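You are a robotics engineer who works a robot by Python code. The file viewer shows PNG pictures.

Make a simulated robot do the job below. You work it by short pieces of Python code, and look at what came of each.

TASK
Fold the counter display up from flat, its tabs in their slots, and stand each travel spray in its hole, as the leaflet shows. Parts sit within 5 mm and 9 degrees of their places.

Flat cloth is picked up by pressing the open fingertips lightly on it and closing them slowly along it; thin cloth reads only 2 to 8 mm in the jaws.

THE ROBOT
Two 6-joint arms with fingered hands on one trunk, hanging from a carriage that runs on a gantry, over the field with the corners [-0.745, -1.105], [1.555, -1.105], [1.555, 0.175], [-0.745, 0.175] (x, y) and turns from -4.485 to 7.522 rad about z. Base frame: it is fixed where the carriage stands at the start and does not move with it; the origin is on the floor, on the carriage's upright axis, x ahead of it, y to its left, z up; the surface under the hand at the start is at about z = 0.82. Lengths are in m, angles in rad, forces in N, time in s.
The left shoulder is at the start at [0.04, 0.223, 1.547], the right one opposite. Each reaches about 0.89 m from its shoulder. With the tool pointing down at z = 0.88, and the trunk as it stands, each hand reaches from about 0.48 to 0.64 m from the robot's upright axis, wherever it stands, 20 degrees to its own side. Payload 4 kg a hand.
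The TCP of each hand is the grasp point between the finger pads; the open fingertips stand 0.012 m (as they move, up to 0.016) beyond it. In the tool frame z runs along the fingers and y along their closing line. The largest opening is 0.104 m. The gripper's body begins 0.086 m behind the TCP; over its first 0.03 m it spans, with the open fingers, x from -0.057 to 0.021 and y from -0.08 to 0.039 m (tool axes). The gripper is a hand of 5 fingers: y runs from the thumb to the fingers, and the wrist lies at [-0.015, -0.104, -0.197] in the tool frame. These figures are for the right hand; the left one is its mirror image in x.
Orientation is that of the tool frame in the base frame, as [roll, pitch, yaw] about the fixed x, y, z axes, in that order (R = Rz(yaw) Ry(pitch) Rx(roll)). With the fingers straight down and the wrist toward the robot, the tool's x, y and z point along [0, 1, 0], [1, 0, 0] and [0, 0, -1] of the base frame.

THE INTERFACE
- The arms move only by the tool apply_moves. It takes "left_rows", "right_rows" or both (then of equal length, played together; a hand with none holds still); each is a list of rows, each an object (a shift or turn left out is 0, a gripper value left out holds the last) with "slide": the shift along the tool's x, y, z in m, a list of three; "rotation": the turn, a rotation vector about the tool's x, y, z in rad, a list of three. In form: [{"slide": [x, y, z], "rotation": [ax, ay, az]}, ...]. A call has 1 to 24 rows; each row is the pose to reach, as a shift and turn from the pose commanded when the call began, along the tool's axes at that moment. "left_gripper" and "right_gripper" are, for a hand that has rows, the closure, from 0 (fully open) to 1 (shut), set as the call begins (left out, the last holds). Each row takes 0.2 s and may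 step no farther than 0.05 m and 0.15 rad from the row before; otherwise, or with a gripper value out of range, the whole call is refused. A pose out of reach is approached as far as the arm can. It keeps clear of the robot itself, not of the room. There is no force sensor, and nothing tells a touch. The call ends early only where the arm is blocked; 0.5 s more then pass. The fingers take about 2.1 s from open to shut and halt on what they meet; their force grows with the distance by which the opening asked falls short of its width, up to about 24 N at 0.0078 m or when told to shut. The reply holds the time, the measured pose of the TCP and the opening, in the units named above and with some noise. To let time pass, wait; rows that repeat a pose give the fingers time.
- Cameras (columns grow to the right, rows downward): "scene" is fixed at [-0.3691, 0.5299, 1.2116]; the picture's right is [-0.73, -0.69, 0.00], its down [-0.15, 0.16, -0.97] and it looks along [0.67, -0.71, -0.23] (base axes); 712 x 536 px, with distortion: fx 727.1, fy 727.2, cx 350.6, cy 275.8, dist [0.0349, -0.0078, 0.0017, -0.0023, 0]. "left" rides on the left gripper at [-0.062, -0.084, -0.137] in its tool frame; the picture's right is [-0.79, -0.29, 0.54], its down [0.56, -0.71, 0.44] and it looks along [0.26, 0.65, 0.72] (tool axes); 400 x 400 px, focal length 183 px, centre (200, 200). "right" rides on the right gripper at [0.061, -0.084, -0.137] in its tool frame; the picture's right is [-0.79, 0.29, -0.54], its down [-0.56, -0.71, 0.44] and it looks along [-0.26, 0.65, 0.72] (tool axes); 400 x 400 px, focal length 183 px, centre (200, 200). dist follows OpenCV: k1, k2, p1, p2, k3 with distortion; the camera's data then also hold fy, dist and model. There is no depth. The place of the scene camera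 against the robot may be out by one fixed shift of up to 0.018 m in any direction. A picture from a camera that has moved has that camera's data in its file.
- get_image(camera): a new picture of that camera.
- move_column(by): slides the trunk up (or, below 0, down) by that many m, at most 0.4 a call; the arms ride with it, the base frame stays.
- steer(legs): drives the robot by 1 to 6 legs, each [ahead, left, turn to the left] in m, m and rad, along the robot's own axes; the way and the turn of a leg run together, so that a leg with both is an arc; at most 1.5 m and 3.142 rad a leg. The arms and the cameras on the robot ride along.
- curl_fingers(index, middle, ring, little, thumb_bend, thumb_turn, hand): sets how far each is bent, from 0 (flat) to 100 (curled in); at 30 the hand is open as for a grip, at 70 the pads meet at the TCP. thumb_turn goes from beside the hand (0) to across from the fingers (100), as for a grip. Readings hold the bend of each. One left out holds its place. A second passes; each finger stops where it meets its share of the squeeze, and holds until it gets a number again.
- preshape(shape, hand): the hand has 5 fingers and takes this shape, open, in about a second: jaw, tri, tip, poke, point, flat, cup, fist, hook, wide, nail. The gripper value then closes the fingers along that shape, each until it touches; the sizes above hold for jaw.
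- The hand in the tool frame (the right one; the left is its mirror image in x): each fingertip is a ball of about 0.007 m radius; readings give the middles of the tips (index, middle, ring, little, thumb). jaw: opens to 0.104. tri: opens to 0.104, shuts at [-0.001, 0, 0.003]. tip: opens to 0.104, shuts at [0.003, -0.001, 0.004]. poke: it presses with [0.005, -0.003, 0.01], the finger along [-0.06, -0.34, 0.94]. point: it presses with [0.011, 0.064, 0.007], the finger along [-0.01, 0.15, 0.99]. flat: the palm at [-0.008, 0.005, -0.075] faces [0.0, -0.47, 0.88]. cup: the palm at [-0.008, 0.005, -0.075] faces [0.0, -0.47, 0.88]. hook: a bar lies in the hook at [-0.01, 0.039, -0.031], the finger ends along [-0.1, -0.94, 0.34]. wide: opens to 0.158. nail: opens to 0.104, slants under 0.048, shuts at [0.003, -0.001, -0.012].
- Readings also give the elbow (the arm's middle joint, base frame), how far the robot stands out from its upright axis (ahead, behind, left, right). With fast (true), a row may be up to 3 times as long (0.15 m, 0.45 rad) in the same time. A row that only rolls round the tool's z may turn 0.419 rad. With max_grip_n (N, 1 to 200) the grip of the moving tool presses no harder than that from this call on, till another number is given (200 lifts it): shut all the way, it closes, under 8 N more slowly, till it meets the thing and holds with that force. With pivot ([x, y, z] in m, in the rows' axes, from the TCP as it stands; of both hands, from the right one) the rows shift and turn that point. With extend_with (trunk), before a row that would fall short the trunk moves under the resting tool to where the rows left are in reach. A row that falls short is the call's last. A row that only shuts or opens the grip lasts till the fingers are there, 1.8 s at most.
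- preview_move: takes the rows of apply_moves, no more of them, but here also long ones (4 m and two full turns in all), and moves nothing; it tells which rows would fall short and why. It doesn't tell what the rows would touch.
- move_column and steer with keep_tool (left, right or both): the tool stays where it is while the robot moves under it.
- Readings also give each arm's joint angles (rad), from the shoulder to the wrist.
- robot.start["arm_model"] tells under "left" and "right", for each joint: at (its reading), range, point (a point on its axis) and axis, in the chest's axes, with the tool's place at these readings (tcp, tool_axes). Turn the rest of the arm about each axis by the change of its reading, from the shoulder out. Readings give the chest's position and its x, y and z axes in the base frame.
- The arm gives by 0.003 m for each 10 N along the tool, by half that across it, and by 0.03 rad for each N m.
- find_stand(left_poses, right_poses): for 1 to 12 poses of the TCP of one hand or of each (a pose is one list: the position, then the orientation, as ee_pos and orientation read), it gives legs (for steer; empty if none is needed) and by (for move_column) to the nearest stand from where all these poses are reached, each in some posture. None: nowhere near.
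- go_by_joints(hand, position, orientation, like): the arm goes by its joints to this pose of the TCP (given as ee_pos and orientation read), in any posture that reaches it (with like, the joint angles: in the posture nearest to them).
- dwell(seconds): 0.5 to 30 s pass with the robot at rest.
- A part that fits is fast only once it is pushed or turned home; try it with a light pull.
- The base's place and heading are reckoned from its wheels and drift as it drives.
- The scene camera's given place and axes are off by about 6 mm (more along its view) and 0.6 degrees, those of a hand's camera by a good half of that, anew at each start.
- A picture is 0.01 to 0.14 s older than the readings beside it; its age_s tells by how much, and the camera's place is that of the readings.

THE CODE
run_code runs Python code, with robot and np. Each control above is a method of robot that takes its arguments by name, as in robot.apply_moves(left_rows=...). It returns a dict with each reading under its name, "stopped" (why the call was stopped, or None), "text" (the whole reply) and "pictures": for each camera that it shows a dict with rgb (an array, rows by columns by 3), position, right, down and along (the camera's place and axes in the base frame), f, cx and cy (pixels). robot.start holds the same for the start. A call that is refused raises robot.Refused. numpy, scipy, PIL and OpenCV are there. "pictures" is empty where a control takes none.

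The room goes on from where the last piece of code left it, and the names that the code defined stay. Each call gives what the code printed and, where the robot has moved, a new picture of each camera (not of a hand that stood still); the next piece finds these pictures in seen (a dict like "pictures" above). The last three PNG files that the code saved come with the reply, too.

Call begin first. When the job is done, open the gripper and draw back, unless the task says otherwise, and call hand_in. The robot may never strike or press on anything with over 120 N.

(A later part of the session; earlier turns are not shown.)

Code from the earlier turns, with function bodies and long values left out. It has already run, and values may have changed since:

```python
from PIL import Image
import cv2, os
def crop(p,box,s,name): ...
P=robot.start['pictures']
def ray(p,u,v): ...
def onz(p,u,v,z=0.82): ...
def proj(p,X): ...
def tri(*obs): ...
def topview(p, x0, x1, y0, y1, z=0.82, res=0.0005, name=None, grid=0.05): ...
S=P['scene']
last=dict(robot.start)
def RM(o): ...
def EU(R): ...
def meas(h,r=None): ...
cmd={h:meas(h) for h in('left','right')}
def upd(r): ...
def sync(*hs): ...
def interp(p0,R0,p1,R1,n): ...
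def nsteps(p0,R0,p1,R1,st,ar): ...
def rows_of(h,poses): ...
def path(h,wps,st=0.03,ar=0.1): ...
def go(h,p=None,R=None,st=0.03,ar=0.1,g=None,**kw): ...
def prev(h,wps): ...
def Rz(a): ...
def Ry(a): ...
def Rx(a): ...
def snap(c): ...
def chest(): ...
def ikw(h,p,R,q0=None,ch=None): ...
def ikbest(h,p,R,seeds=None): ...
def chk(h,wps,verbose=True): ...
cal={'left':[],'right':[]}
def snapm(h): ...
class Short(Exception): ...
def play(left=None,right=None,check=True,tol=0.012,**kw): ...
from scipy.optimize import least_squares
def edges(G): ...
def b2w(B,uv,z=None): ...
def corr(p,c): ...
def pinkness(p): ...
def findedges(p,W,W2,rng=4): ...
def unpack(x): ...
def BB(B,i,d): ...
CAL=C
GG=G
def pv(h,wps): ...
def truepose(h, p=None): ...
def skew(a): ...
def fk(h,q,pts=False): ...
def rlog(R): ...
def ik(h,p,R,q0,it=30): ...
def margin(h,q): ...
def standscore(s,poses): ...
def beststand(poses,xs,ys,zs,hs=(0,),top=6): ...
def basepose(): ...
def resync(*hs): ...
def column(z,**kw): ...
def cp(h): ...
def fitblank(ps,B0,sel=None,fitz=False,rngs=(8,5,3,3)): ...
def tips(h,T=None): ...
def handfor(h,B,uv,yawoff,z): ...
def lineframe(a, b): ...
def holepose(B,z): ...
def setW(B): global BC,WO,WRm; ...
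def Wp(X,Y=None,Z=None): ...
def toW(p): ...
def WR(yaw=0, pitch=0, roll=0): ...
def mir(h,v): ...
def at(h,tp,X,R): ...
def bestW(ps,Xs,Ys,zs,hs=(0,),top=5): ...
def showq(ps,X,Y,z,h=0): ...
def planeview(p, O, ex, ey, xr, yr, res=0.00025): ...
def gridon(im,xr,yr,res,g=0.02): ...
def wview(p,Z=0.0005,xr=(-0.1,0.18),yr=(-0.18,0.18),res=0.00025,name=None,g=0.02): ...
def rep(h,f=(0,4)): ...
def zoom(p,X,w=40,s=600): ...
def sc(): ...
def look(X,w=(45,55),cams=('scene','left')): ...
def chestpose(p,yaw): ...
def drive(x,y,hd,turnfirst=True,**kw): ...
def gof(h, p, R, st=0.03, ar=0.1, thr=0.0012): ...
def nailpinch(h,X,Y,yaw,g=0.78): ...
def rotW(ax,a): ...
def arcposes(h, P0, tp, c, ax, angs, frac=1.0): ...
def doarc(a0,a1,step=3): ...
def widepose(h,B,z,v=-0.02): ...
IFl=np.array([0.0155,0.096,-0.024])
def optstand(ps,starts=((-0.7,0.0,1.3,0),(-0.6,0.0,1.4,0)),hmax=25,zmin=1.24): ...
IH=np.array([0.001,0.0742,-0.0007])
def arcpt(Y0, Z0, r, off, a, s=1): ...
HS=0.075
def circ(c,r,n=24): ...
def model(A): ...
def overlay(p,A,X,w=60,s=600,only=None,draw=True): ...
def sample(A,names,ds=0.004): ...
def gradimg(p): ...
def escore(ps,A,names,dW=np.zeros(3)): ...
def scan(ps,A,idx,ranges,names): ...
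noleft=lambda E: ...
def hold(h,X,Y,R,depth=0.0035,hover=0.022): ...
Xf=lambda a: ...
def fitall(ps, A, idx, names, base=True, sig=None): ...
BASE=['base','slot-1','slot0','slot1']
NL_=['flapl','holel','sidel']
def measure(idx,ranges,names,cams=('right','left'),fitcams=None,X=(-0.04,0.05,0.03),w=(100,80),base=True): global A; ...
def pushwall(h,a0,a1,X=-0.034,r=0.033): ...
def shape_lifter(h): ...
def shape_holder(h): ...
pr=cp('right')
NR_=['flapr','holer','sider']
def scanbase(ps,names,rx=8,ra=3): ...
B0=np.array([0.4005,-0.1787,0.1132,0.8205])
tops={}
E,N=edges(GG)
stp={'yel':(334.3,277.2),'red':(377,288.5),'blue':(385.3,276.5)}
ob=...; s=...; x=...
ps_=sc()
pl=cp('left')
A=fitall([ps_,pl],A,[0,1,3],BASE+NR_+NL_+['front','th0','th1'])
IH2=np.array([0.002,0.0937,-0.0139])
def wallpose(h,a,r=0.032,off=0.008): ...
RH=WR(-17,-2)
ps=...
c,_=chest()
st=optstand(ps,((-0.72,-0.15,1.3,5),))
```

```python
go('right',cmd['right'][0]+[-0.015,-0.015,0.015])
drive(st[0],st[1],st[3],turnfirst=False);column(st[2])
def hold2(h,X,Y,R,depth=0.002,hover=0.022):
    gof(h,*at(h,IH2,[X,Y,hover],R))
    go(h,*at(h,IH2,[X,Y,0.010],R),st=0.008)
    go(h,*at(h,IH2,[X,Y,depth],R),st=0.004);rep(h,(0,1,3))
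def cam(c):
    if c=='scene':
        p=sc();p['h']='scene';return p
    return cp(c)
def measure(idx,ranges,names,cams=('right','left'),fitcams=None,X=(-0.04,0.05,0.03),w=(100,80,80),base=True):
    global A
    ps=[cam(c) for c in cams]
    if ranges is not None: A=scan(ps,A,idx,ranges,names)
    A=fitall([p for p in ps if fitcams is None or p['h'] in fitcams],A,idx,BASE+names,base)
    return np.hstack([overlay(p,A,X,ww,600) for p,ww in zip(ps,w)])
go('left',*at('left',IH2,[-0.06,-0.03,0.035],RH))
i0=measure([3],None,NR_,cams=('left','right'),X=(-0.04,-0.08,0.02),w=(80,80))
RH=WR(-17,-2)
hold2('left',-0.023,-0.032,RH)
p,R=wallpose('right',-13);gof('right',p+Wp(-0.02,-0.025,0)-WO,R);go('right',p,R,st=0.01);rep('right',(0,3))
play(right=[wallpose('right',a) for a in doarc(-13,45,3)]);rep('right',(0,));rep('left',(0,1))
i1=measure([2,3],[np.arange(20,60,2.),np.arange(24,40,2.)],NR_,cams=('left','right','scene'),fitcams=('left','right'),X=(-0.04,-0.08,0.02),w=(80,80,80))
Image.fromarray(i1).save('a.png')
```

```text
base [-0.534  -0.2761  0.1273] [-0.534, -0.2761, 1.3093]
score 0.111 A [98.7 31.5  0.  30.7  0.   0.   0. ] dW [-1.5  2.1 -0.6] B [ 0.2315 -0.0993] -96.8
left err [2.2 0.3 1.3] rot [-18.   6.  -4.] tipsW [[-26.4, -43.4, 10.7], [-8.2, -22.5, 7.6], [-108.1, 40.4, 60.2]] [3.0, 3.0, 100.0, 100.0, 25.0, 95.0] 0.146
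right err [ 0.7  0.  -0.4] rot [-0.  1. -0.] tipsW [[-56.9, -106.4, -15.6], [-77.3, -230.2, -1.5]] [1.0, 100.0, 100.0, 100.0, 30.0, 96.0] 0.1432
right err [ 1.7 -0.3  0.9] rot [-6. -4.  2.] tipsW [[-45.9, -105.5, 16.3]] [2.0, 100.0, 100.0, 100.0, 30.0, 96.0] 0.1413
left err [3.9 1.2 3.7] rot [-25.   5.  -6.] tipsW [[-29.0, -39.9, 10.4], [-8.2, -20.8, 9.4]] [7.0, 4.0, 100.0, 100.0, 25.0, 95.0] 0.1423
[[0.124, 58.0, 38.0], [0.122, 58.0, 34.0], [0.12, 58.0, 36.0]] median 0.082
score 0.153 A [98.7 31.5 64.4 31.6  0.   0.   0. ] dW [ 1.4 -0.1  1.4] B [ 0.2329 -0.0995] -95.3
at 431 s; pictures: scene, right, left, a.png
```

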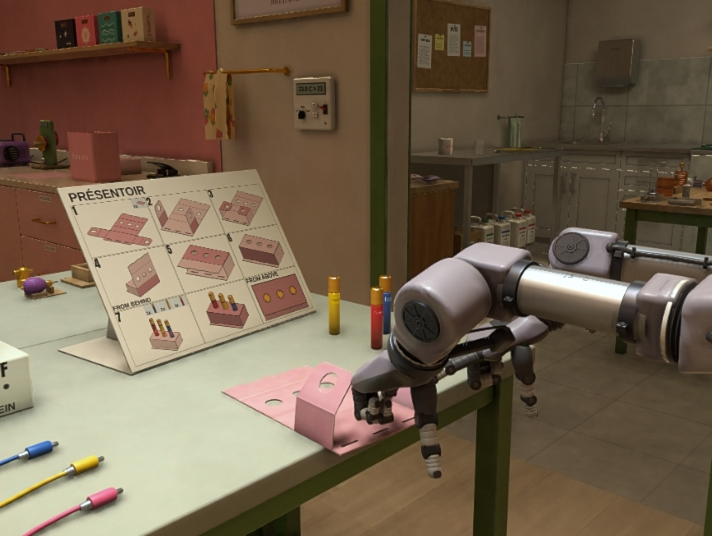

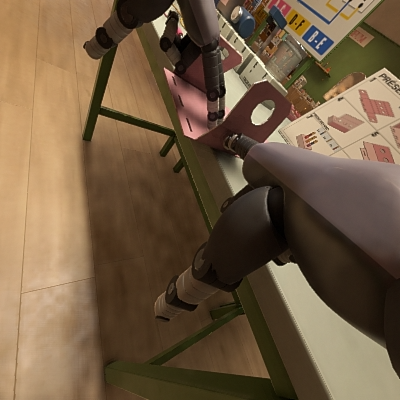

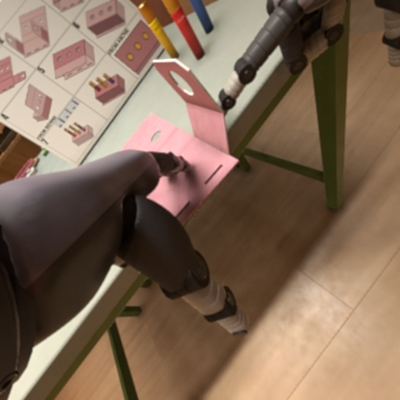

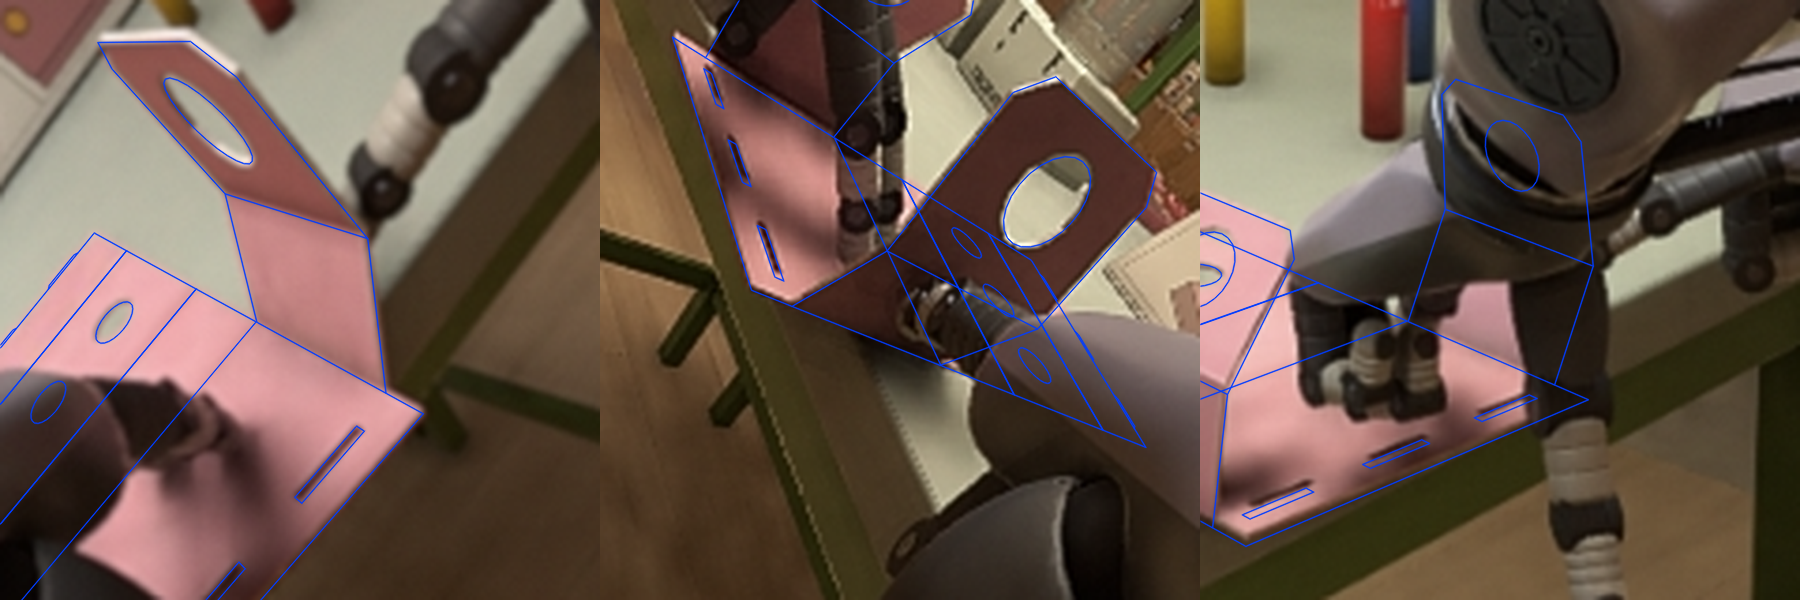

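```python
def drawtips(im,p,X,w,s,hs=('left','right'),f=(0,)):
    u=proj(p,Wp(X))[0].astype(int);k=s/(2*w);im=im.copy()
    for h in hs:
        for t in tips(h)[list(f)]:
            d=(t-p['position'])@p['along']
            if d>0.02:
                q=(proj(p,t)[0]-(u-w))*k;cv2.circle(im,tuple(int(v) for v in q),int(0.007/d*p['f']*k),(0,255,0),1,cv2.LINE_AA)
    return im
def show(X,cams=('left','right','scene'),w=(60,60,60),s=600,draw=True,f=(0,),only=None):
    ims=[]
    for c,ww in zip(cams,w):
        p=cam(c);im=overlay(p,A,X,ww,s,draw=draw,only=only)
        ims.append(drawtips(im,p,X,ww,s,f=f) if draw else im)
    return np.hstack(ims)
X=(-0.045,-0.10,0.03)
Image.fromarray(np.vstack([show(X,w=(45,45,45)),show(X,w=(45,45,45),draw=False)])).save('a.png');rep('right',(0,))
```

```text
right err [ 1.6 -0.3  0.8] rot [-6. -4.  2.] tipsW [[-50.0, -104.1, 16.2]] [2.0, 100.0, 100.0, 100.0, 30.0, 96.0] 0.1413
at 431 s; pictures: a.png
```

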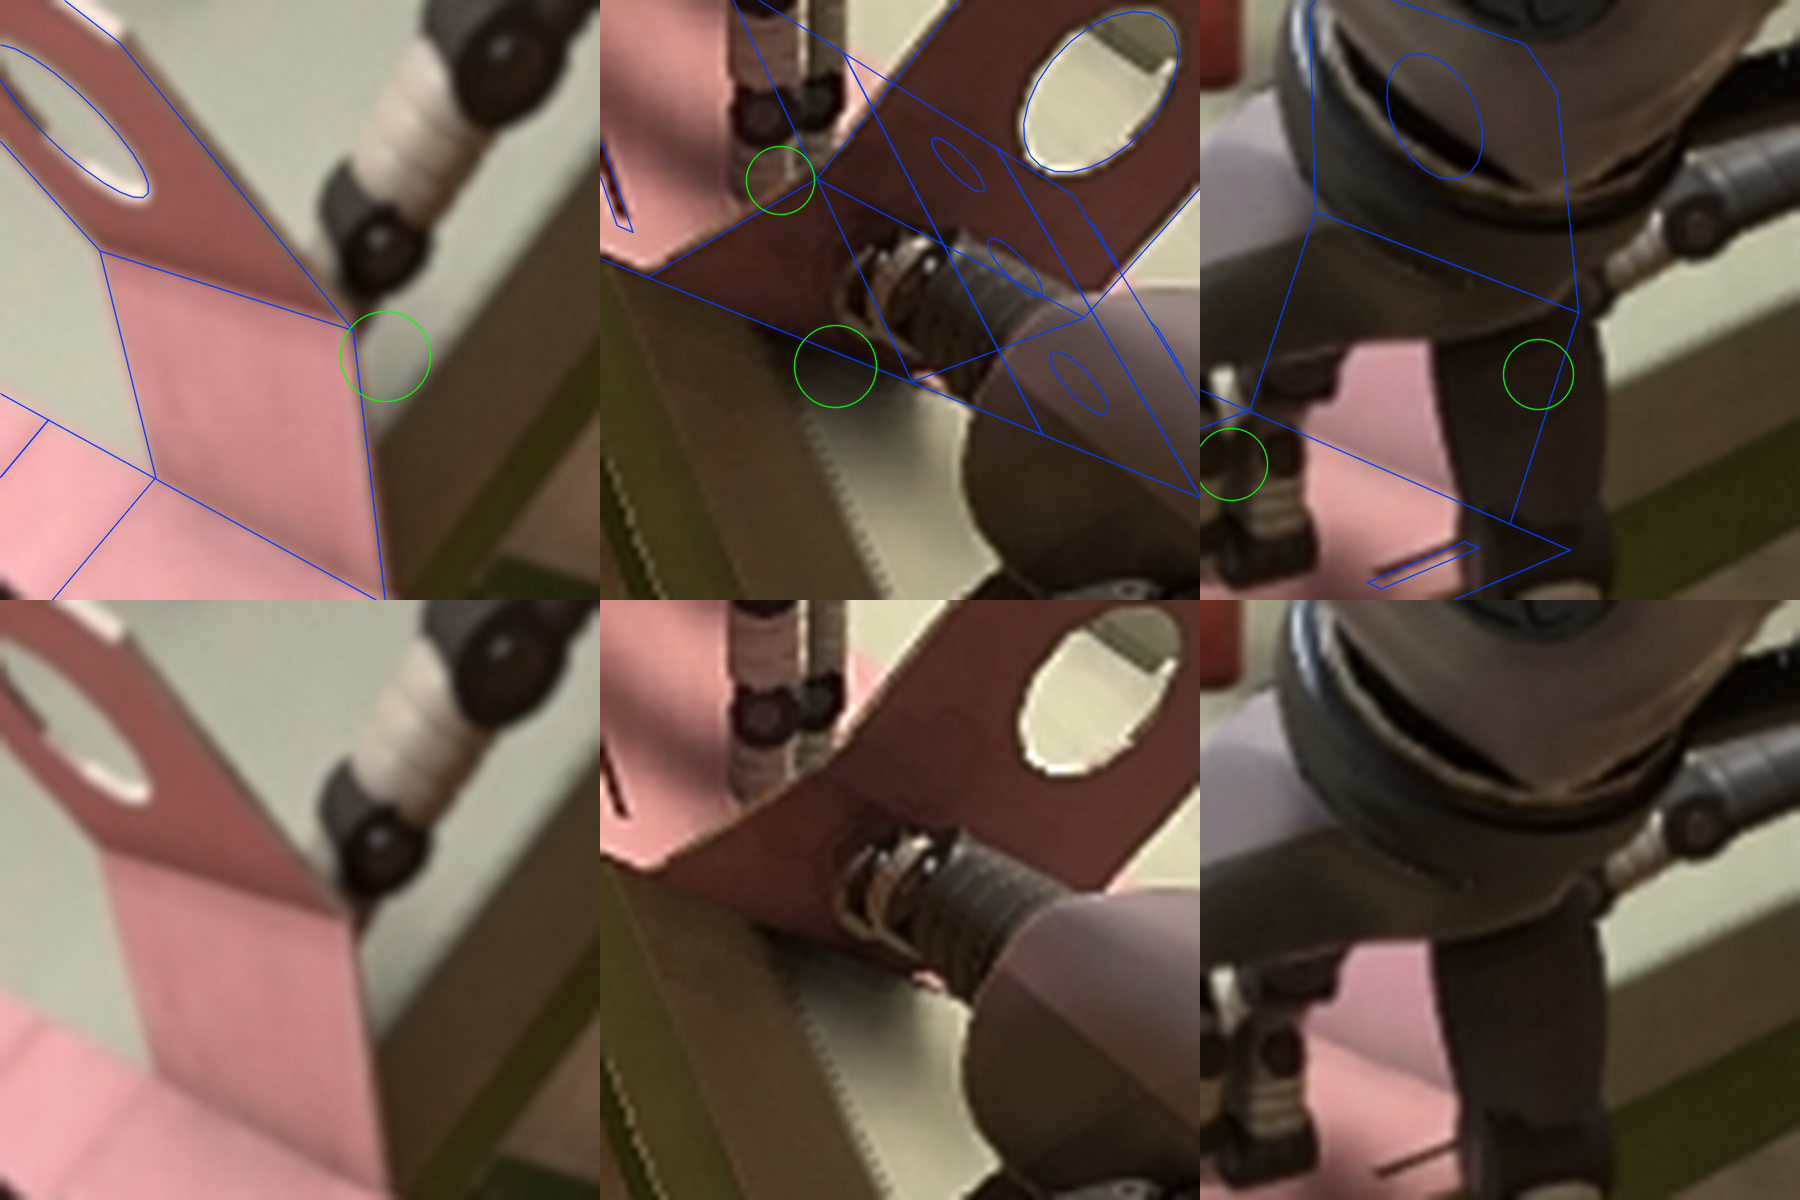

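```python
p1=cp('right');print(last['right_fingertips'],proj(p1,tips('right')[[0,4]]))
go('right',cmd['right'][0]+Wp(-0.015,-0.035,0.005)-WO,st=0.008)
p2=cp('right');print(last['right_fingertips'],proj(p2,tips('right')[[0,4]]))
i1=measure([2,3],[np.arange(10,70,2.),np.arange(24,40,2.)],NR_,cams=('left','right'),X=(-0.04,-0.08,0.02),w=(80,80,80))
X=toW(tips('right')[0])
Image.fromarray(show(X,w=(40,40,40),only=['none'])).save('a.png')
Image.fromarray(np.hstack([np.array(Image.fromarray(p['rgb']).crop((190,110,270,190)).resize((640,640),Image.LANCZOS)) for p in(p1,p2)])).save('b.png')
```

```text
[[0.0153, 0.0938, -0.0221], [-0.0099, -0.0071, -0.0579], [-0.0264, -0.0103, -0.0634], [-0.0414, -0.0107, -0.067], [0.0035, -0.0607, 0.0024]] [[223.2578 154.0412]
 [165.0414 307.9344]]
[[0.0152, 0.0951, -0.0249], [-0.0099, -0.0071, -0.0579], [-0.0264, -0.0103, -0.0634], [-0.0414, -0.0107, -0.067], [0.0035, -0.0607, 0.0024]] [[225.167  151.9208]
 [165.0408 307.9448]]
[[0.146, 32.0, 32.0], [0.142, 34.0, 28.0], [0.137, 30.0, 36.0]] median 0.052
score 0.136 A [98.7 31.5 32.3 31.9  0.   0.   0. ] dW [-0.6  0.1  0.1] B [ 0.2323 -0.0994] -95.2
at 433 s; pictures: scene, right, a.png, b.png
```

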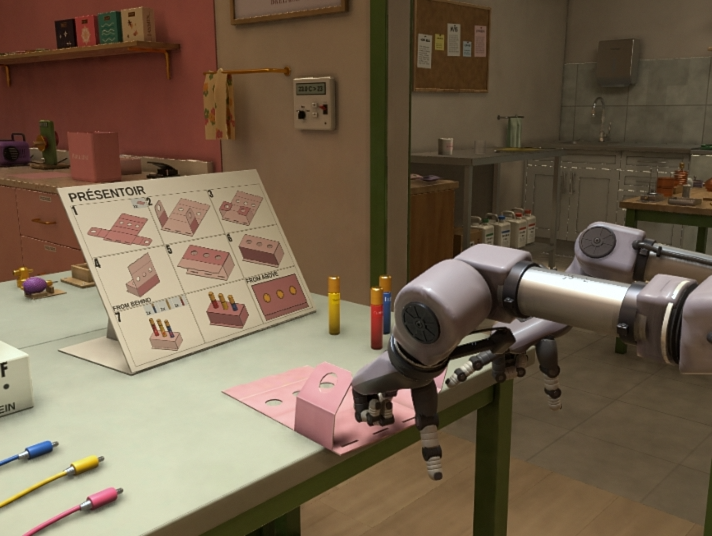

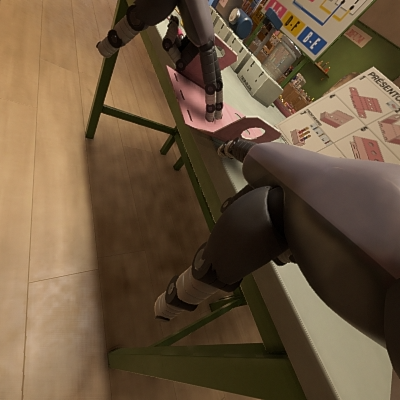

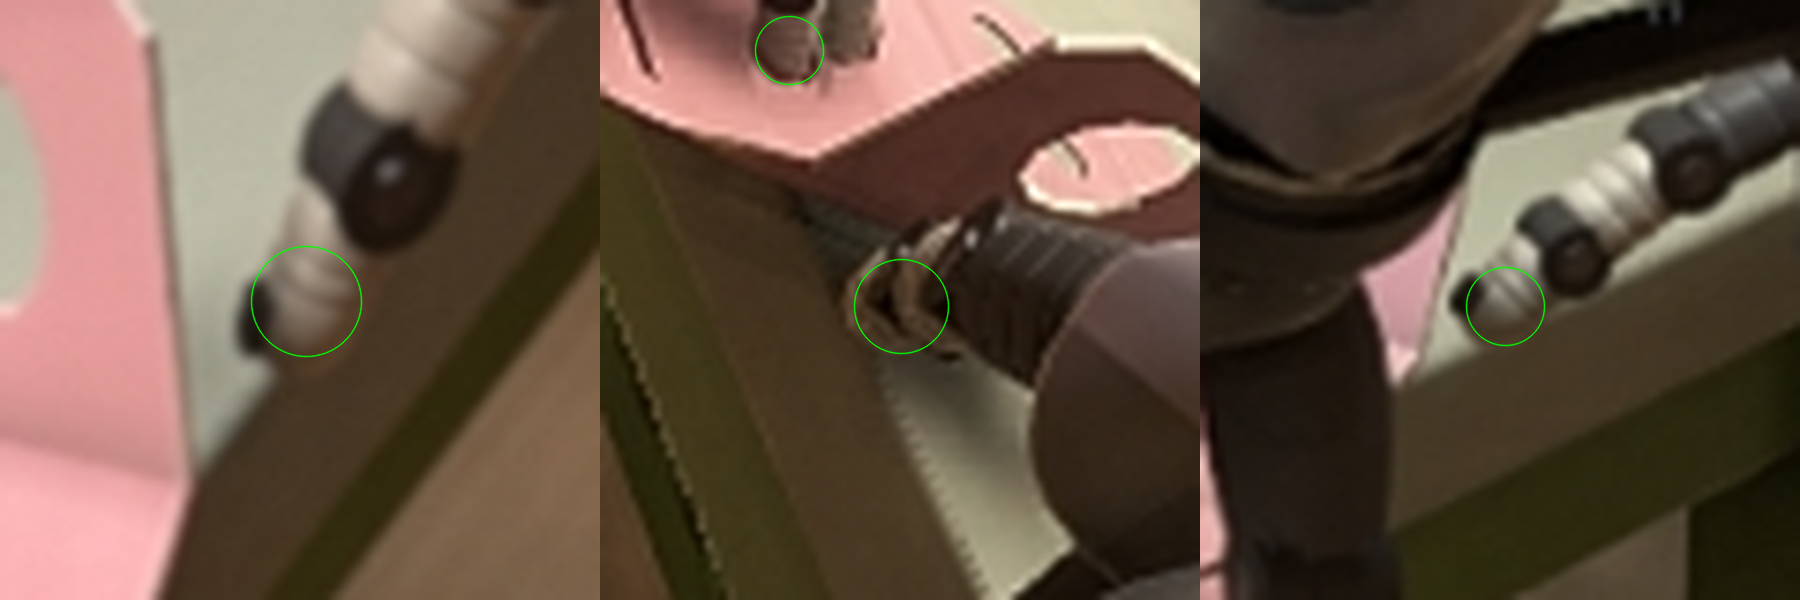

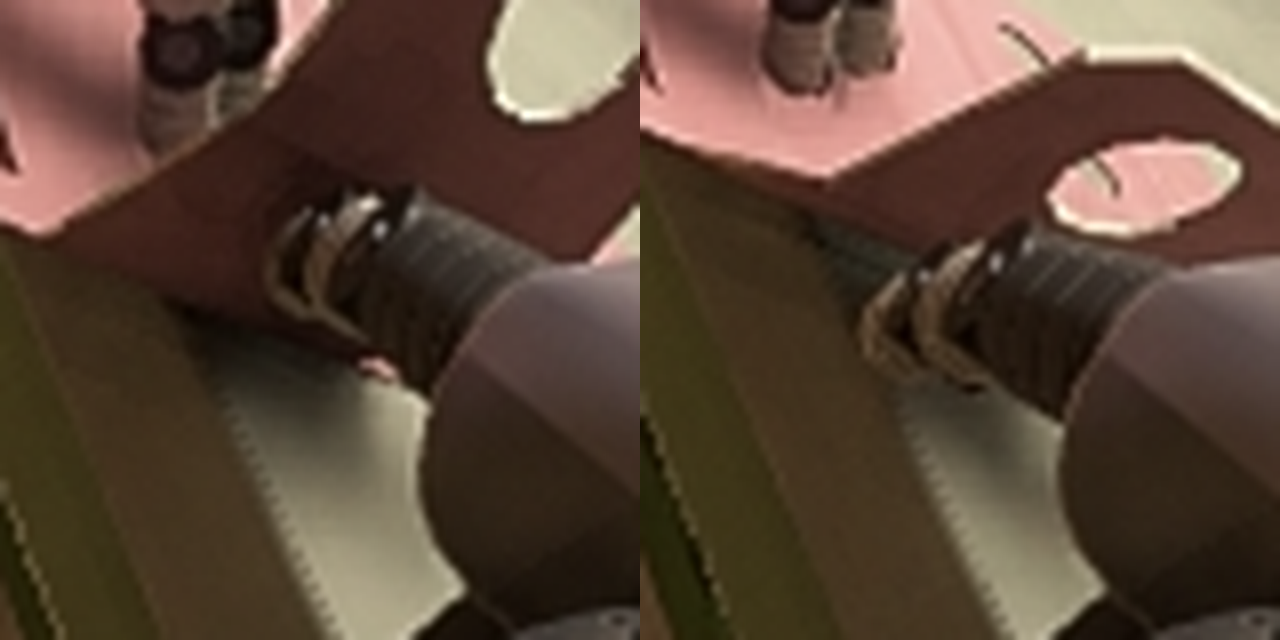

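```python
p,R=wallpose('right',40,0.036,0.014);go('right',p,R,st=0.01)
play(right=[wallpose('right',a,0.031) for a in doarc(40,95,4)]);rep('right',(0,));rep('left',(0,1))
upd(robot.dwell(seconds=2));rep('right',(0,))
i1=measure([2,3],[np.arange(70,126,2.),np.arange(24,40,2.)],NR_,cams=('left','right'),X=(-0.04,-0.06,0.03),w=(80,80,80))
Image.fromarray(show((-0.04,-0.06,0.03),w=(70,70,70))).save('a.png')
```

```text
right err [2.8 0.2 1.4] rot [-1. -3.  3.] tipsW [[-22.9, -80.3, 31.5]] [0.0, 100.0, 100.0, 100.0, 30.0, 96.0] 0.1432
left err [0.6 1.3 2.5] rot [-22.   5.  -4.] tipsW [[-34.8, -38.9, 6.6], [-12.4, -20.9, 9.2]] [8.0, 3.0, 100.0, 100.0, 25.0, 95.0] 0.1404
right err [3.6 3.3 6.1] rot [-29.  -3.  -2.] tipsW [[-22.6, -76.0, 42.4]] [0.0, 100.0, 100.0, 100.0, 30.0, 96.0] 0.1459
[[0.134, 100.0, 32.0], [0.132, 100.0, 30.0], [0.132, 102.0, 28.0]] median 0.063
score 0.125 A [98.7 31.5 99.9 31.2  0.   0.   0. ] dW [-1.2 -0.3 -0.1] B [ 0.2311 -0.0997] -95.4
at 440 s; pictures: scene, right, left, a.png
```

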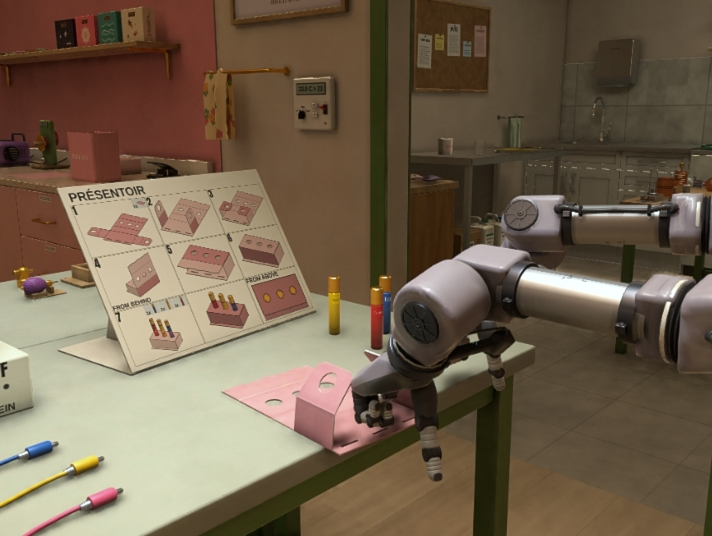

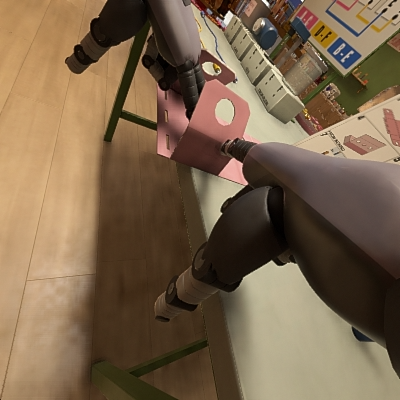

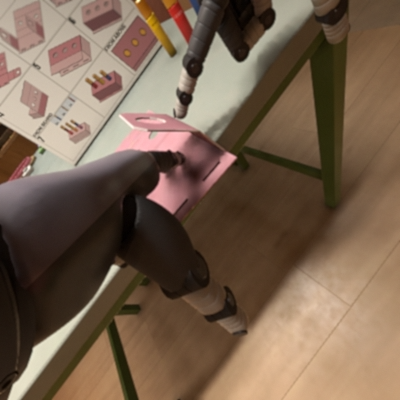

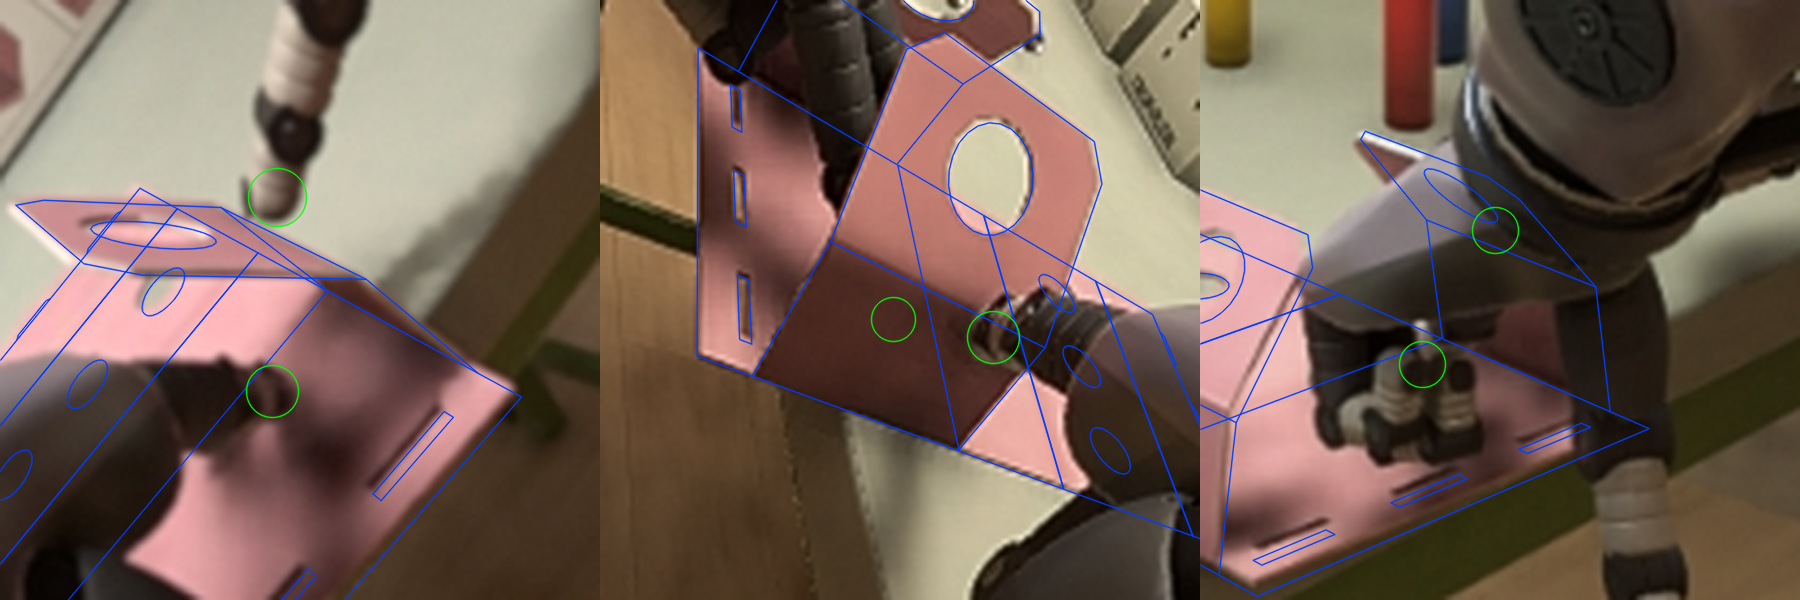

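```python
play(right=[wallpose('right',a,0.030) for a in doarc(95,109,3)]);rep('right',(0,));rep('left',(0,1))
for t in(3,10,12):
    upd(robot.dwell(seconds=t));rep('right',(0,))
    i1=measure([2,3],[np.arange(94,130,2.),np.arange(24,40,2.)],NR_,cams=('left','right'),X=(-0.04,-0.06,0.03),w=(80,80,80))
    if A[2]>119: break
play(right=[wallpose('right',a,0.033) for a in doarc(109,75,5)]+[at('right',IFl,[-0.03,-0.115,0.04],WR(63,2))]);rep('right',(0,))
i2=measure([2,3],[np.arange(70,110,2.),np.arange(24,40,2.)],NR_,cams=('left','right'),X=(-0.04,-0.06,0.03),w=(80,80,80))
Image.fromarray(np.vstack([i1,i2])).save('a.png')
```

```text
right off by [0.003  0.0011 0.0031] 0.017
right err [2.1 1.5 4.4] rot [-16.  -3.   3.] tipsW [[-22.5, -69.6, 41.0]] [0.0, 100.0, 100.0, 100.0, 30.0, 96.0] 0.1475
left err [1.6 0.4 1.6] rot [-18.   7.  -4.] tipsW [[-26.8, -42.9, 12.5], [-9.8, -21.5, 5.5]] [2.0, 4.0, 100.0, 100.0, 25.0, 95.0] 0.1476
right err [ 1.6 -0.7  1.4] rot [-2. -3. -1.] tipsW [[-25.9, -77.7, 26.9]] [5.0, 100.0, 100.0, 100.0, 30.0, 96.0] 0.1378
[[0.126, 110.0, 28.0], [0.123, 108.0, 32.0], [0.122, 110.0, 30.0]] median 0.073
score 0.128 A [ 98.7  31.5 108.2  30.    0.    0.    0. ] dW [-1.9  0.4 -0.2] B [ 0.2293 -0.099 ] -95.6
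right err [3.1 4.5 6.9] rot [-29.  -2.  -5.] tipsW [[-22.7, -70.3, 41.7]] [0.0, 100.0, 100.0, 100.0, 30.0, 96.0] 0.1446
[[0.136, 108.0, 30.0], [0.134, 110.0, 26.0], [0.129, 108.0, 32.0]] median 0.070
score 0.125 A [ 98.7  31.5 106.4  31.6   0.    0.    0. ] dW [ 0.2  0.8 -0.7] B [ 0.2296 -0.0983] -96.3
right err [2.9 4.6 6.9] rot [-29.  -2.  -4.] tipsW [[-22.0, -71.3, 41.6]] [0.0, 100.0, 100.0, 100.0, 30.0, 96.0] 0.1446
[[0.132, 108.0, 30.0], [0.132, 106.0, 34.0], [0.128, 108.0, 32.0]] median 0.063
score 0.124 A [ 98.7  31.5 107.3  31.5   0.    0.    0. ] dW [ 0.1 -0.2  0.1] B [ 0.2296 -0.0985] -96.2
right err [0.6 1.2 1.9] rot [-6. -5.  1.] tipsW [[-30.5, -118.2, 37.0]] [5.0, 100.0, 100.0, 100.0, 30.0, 96.0] 0.1382
[[0.177, 76.0, 28.0], [0.165, 78.0, 24.0], [0.164, 74.0, 32.0]] median 0.060
score 0.147 A [98.7 31.5 77.7 26.   0.   0.   0. ] dW [ 1.1 -1.1  0.1] B [ 0.2307 -0.0997] -96.2
at 469 s; pictures: scene, right, a.png
```

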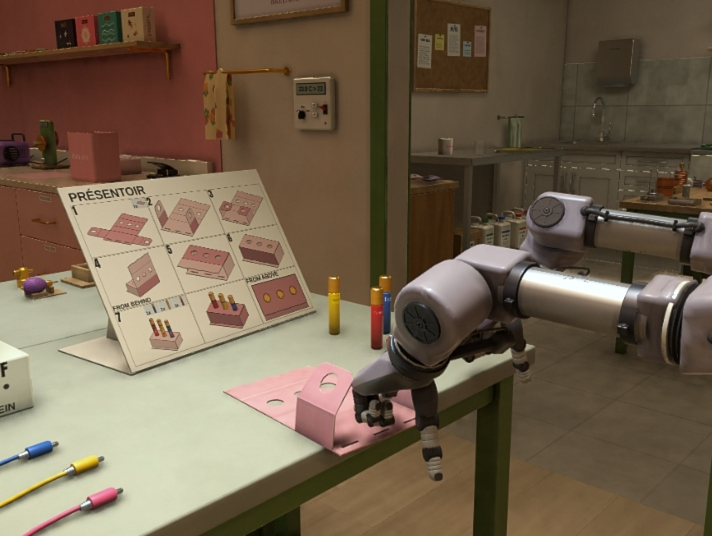

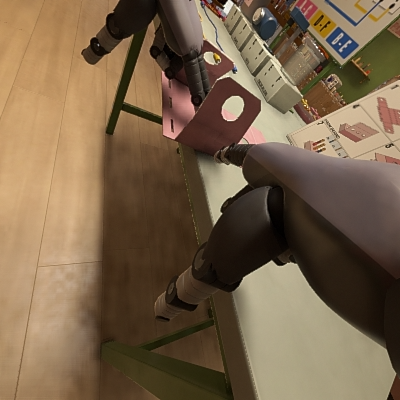

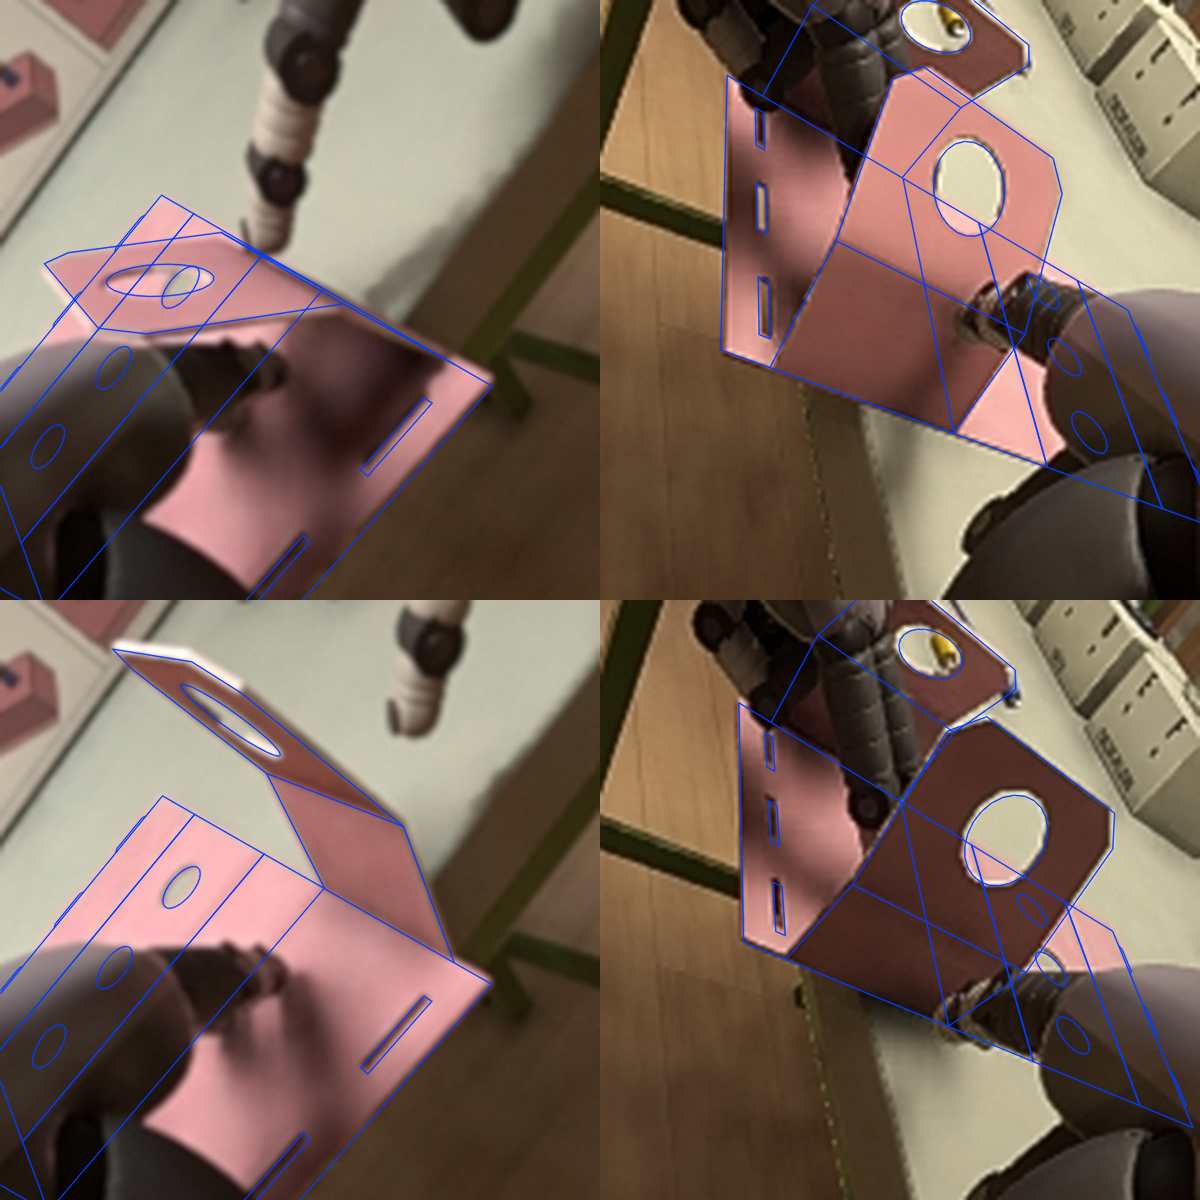

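```python
go('right',*wallpose('right',76,0.033,0.012),st=0.01)
play(right=[wallpose('right',a,0.030) for a in doarc(76,121,4)]);rep('right',(0,));rep('left',(0,1))
for t in(2,10,12):
    upd(robot.dwell(seconds=t));rep('right',(0,))
    i1=measure([2,3],[np.arange(100,134,2.),np.arange(24,36,2.)],NR_,cams=('left','right'),X=(-0.04,-0.06,0.03),w=(80,80,80))
    if A[2]>123: break
play(right=[wallpose('right',a,0.033) for a in doarc(121,85,5)]+[at('right',IFl,[-0.03,-0.11,0.04],WR(63,2))]);rep('right',(0,))
i2=measure([2,3],[np.arange(70,110,2.),np.arange(24,40,2.)],NR_,cams=('left','right'),X=(-0.04,-0.06,0.03),w=(80,80,80))
Image.fromarray(np.vstack([i1,i2])).save('a.png')
```

```text
right err [1.  0.3 0.5] rot [-4. -3.  2.] tipsW [[-24.1, -63.0, 33.9]] [0.0, 100.0, 100.0, 100.0, 30.0, 96.0] 0.1468
left err [2.5 0.  2.8] rot [-23.   5.  -7.] tipsW [[-23.4, -42.8, 14.8], [-9.3, -21.0, 5.9]] [1.0, 4.0, 100.0, 100.0, 25.0, 95.0] 0.1485
right err [1.1 0.4 0.7] rot [-5. -3.  2.] tipsW [[-23.5, -65.6, 32.1]] [0.0, 100.0, 100.0, 100.0, 30.0, 96.0] 0.1449
[[0.087, 112.0, 24.0], [0.084, 116.0, 24.0], [0.084, 118.0, 24.0]] median 0.065
score 0.122 A [ 98.7  31.5 120.5   6.9   0.    0.    0. ] dW [-2.6 -2.6 -0. ] B [ 0.2278 -0.102 ] -96.2
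right err [ 0.8 -0.1  1. ] rot [-2. -4.  2.] tipsW [[-20.7, -59.5, 36.5]] [0.0, 100.0, 100.0, 100.0, 30.0, 96.0] 0.1492
[[0.055, 100.0, 26.0], [0.053, 124.0, 32.0], [0.052, 124.0, 30.0]] median 0.041
score 0.127 A [ 98.7  31.5 106.9  -5.8   0.    0.    0. ] dW [ 4.2 13.9 -3.4] B [ 0.2335 -0.0886] -99.6
right err [1.2 0.1 1.3] rot [-0. -4.  2.] tipsW [[-21.8, -79.3, 31.6]] [0.0, 100.0, 100.0, 100.0, 30.0, 96.0] 0.1435
[[0.095, 100.0, 24.0], [0.093, 100.0, 26.0], [0.093, 100.0, 28.0]] median 0.079
score 0.133 A [98.7 31.5 97.5 11.3  0.   0.   0. ] dW [-0.9 -0.2 -0.5] B [ 0.2325 -0.0886] -100.1
right err [-0.4  1.5  1.5] rot [-3. -7. -4.] tipsW [[-31.1, -108.5, 42.1]] [0.0, 100.0, 100.0, 100.0, 30.0, 96.0] 0.1435
[[0.098, 86.0, 24.0], [0.097, 94.0, 24.0], [0.096, 96.0, 26.0]] median 0.070
score 0.127 A [98.7 31.5 93.9  1.3  0.   0.   0. ] dW [ 1.2  0.4 -0.9] B [ 0.2337 -0.0884] -101.0
at 500 s; pictures: scene, right, left, a.png
```

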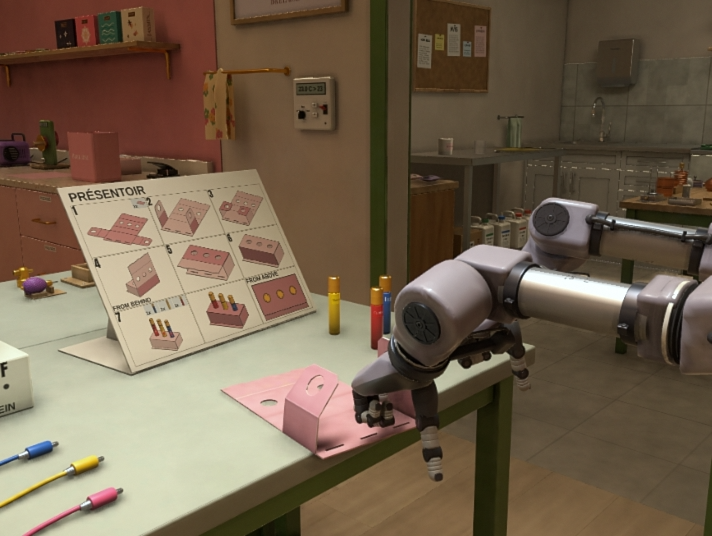

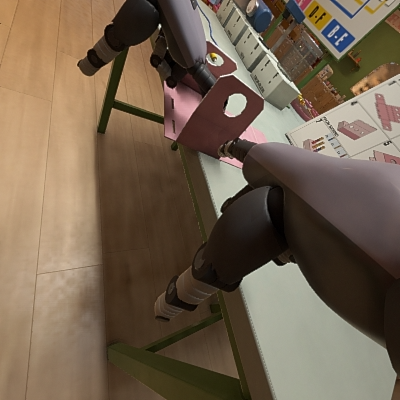

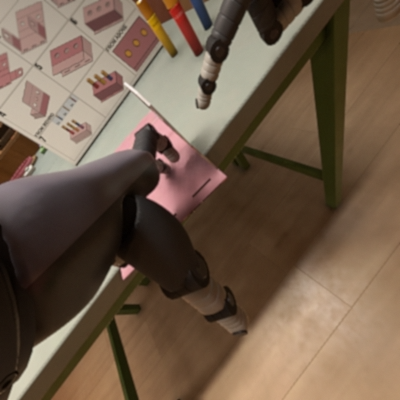

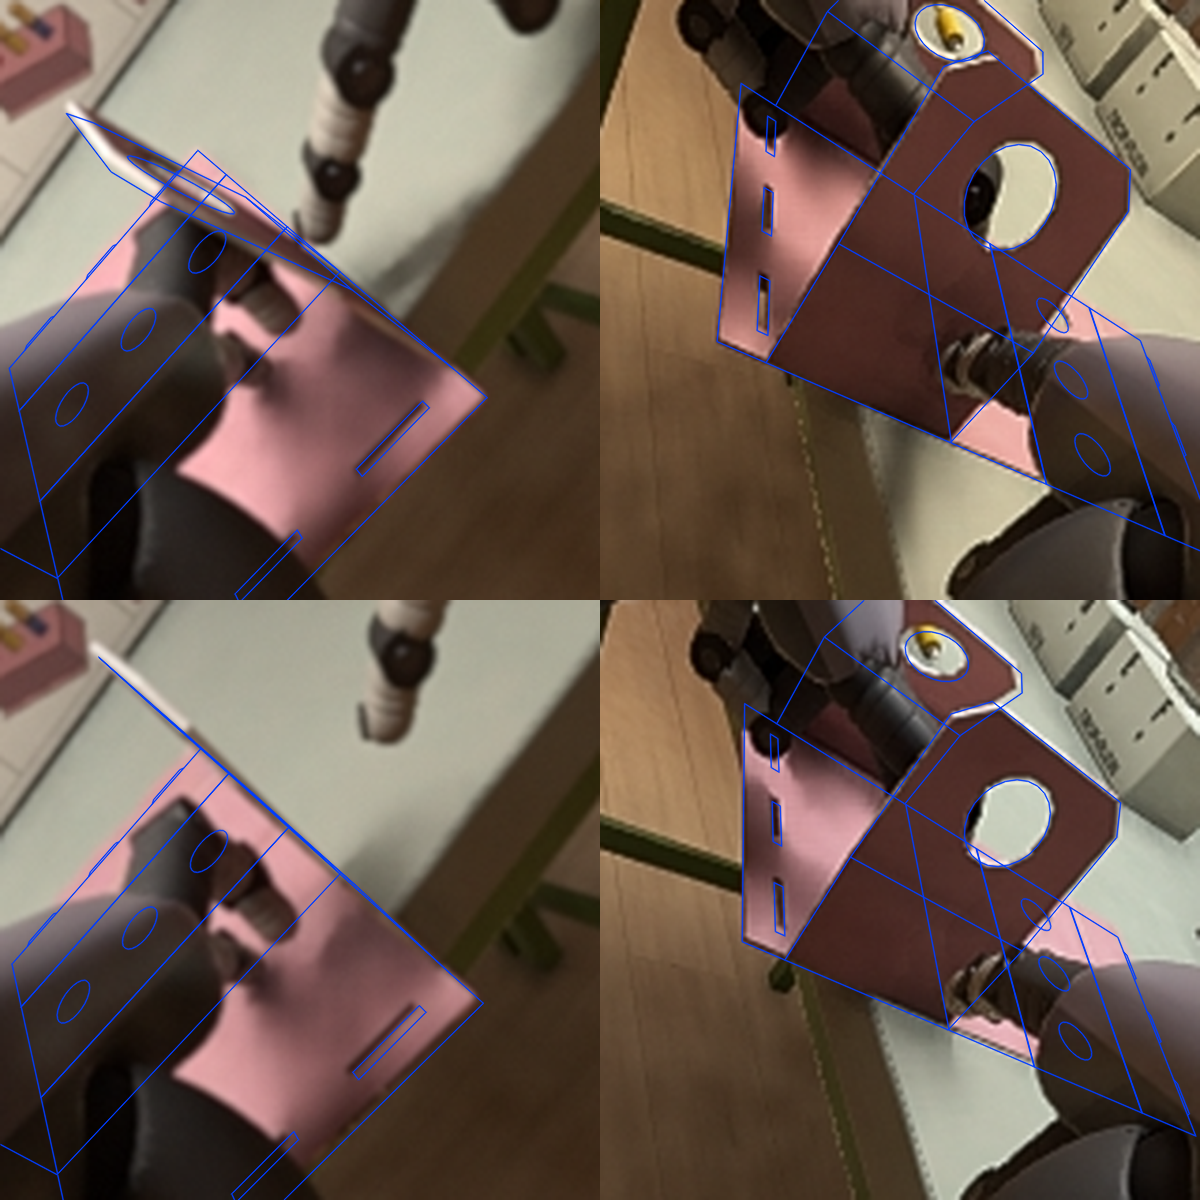

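```python
rep('left',(0,1,2,3,4));print(last['left_fingertips'])
go('left',cmd['left'][0]+Wp(-0.008,0.004,0.012)-WO,st=0.005);rep('left',(0,1))
Image.fromarray(show((-0.04,-0.03,0.03),w=(70,90,90),draw=False)).save('a.png')
```

```text
left err [1.9 1.7 3.3] rot [-19.   6.  -7.] tipsW [[-31.9, -51.7, 27.2], [-8.5, -31.8, 8.2], [-112.3, 6.0, 56.6], [-111.4, 22.6, 62.2], [-177.0, -9.4, -3.4]] [10.0, 3.0, 100.0, 100.0, 25.0, 95.0] 0.1395
[[-0.0139, 0.0827, -0.0339], [0.0104, 0.1016, -0.0151], [0.0254, -0.0087, -0.0616], [0.0419, -0.0114, -0.0671], [-0.0039, -0.0676, -0.0009]]
left err [-0.5  2.3 -1.1] rot [-4.  2. -6.] tipsW [[-41.8, -47.2, 33.6], [-19.5, -27.5, 14.2]] [10.0, 4.0, 100.0, 100.0, 25.0, 95.0] 0.1395
at 501 s; pictures: scene, left, a.png
```

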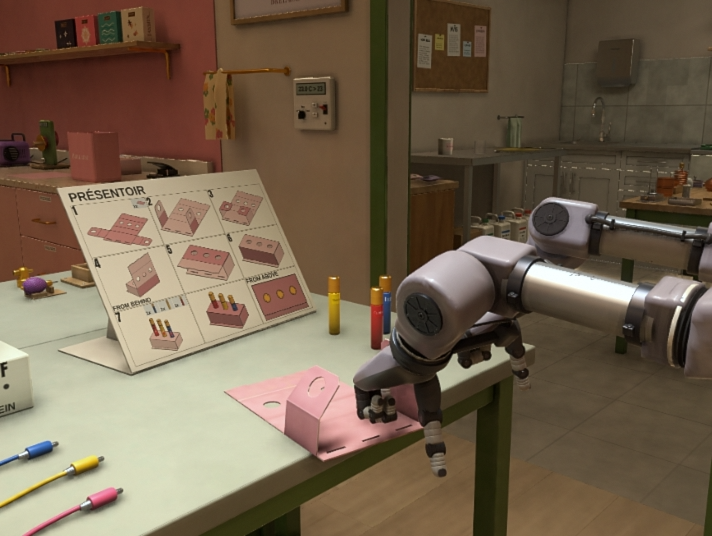

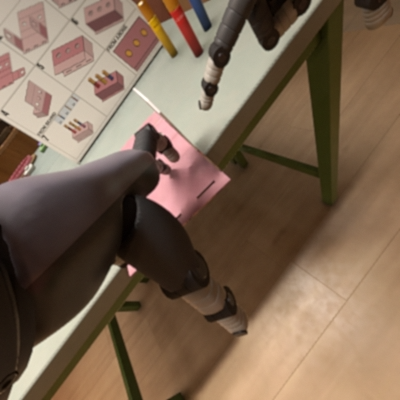

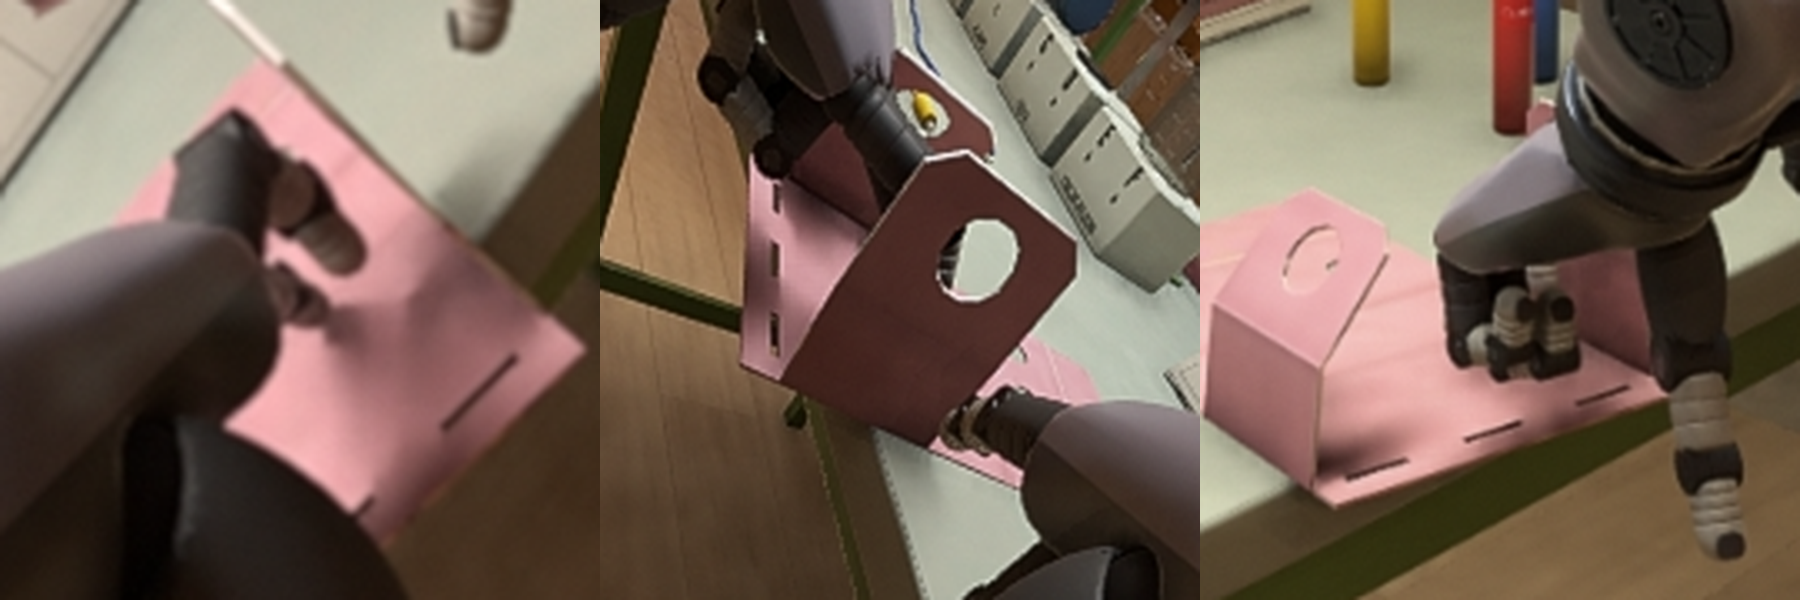

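```python
go('left',cmd['left'][0]+Wp(-0.085,0.015,0.012)-WO,st=0.012)
go('left',*at('left',IH2,[-0.13,0.05,0.07],WR(-30,0)))
upd(robot.preshape(shape='jaw',hand='left'))
go('right',cmd['right'][0]+Wp(-0.03,-0.06,0.03)-WO)
upd(robot.preshape(shape='tri',hand='right'));play(right=[cmd['right']],right_gripper=1.0,max_grip_n=200);print(last['right_fingertips'])
play(right=[cmd['right']],right_gripper=0.65);print(last['right_fingertips'],last['right_grip_width'])
i2=measure([0,1,2,3],None,NR_+NL_+['front','th0'],cams=('left','right','scene'),X=(-0.04,0,0.03),w=(100,100,100))
Image.fromarray(i2).save('a.png')
```

```text
[[0.0054, 0.0043, 0.0048], [-0.0097, 0.0005, 0.0019], [-0.0274, -0.0064, -0.0638], [-0.042, -0.0091, -0.0685], [0.0002, -0.0021, 0.0007]]
[[0.0079, 0.0252, 0.0039], [-0.0092, 0.0244, 0.0034], [-0.0265, -0.0074, -0.0543], [-0.0423, -0.0101, -0.0622], [0.0007, -0.026, 0.0027]] 0.036
score 0.159 A [93.5 36.8 98.7 -6.7  0.   0.   0. ] dW [-9.4  2.7 -0.1] B [ 0.225 -0.084] -101.1
at 513 s; pictures: scene, right, left, a.png
```

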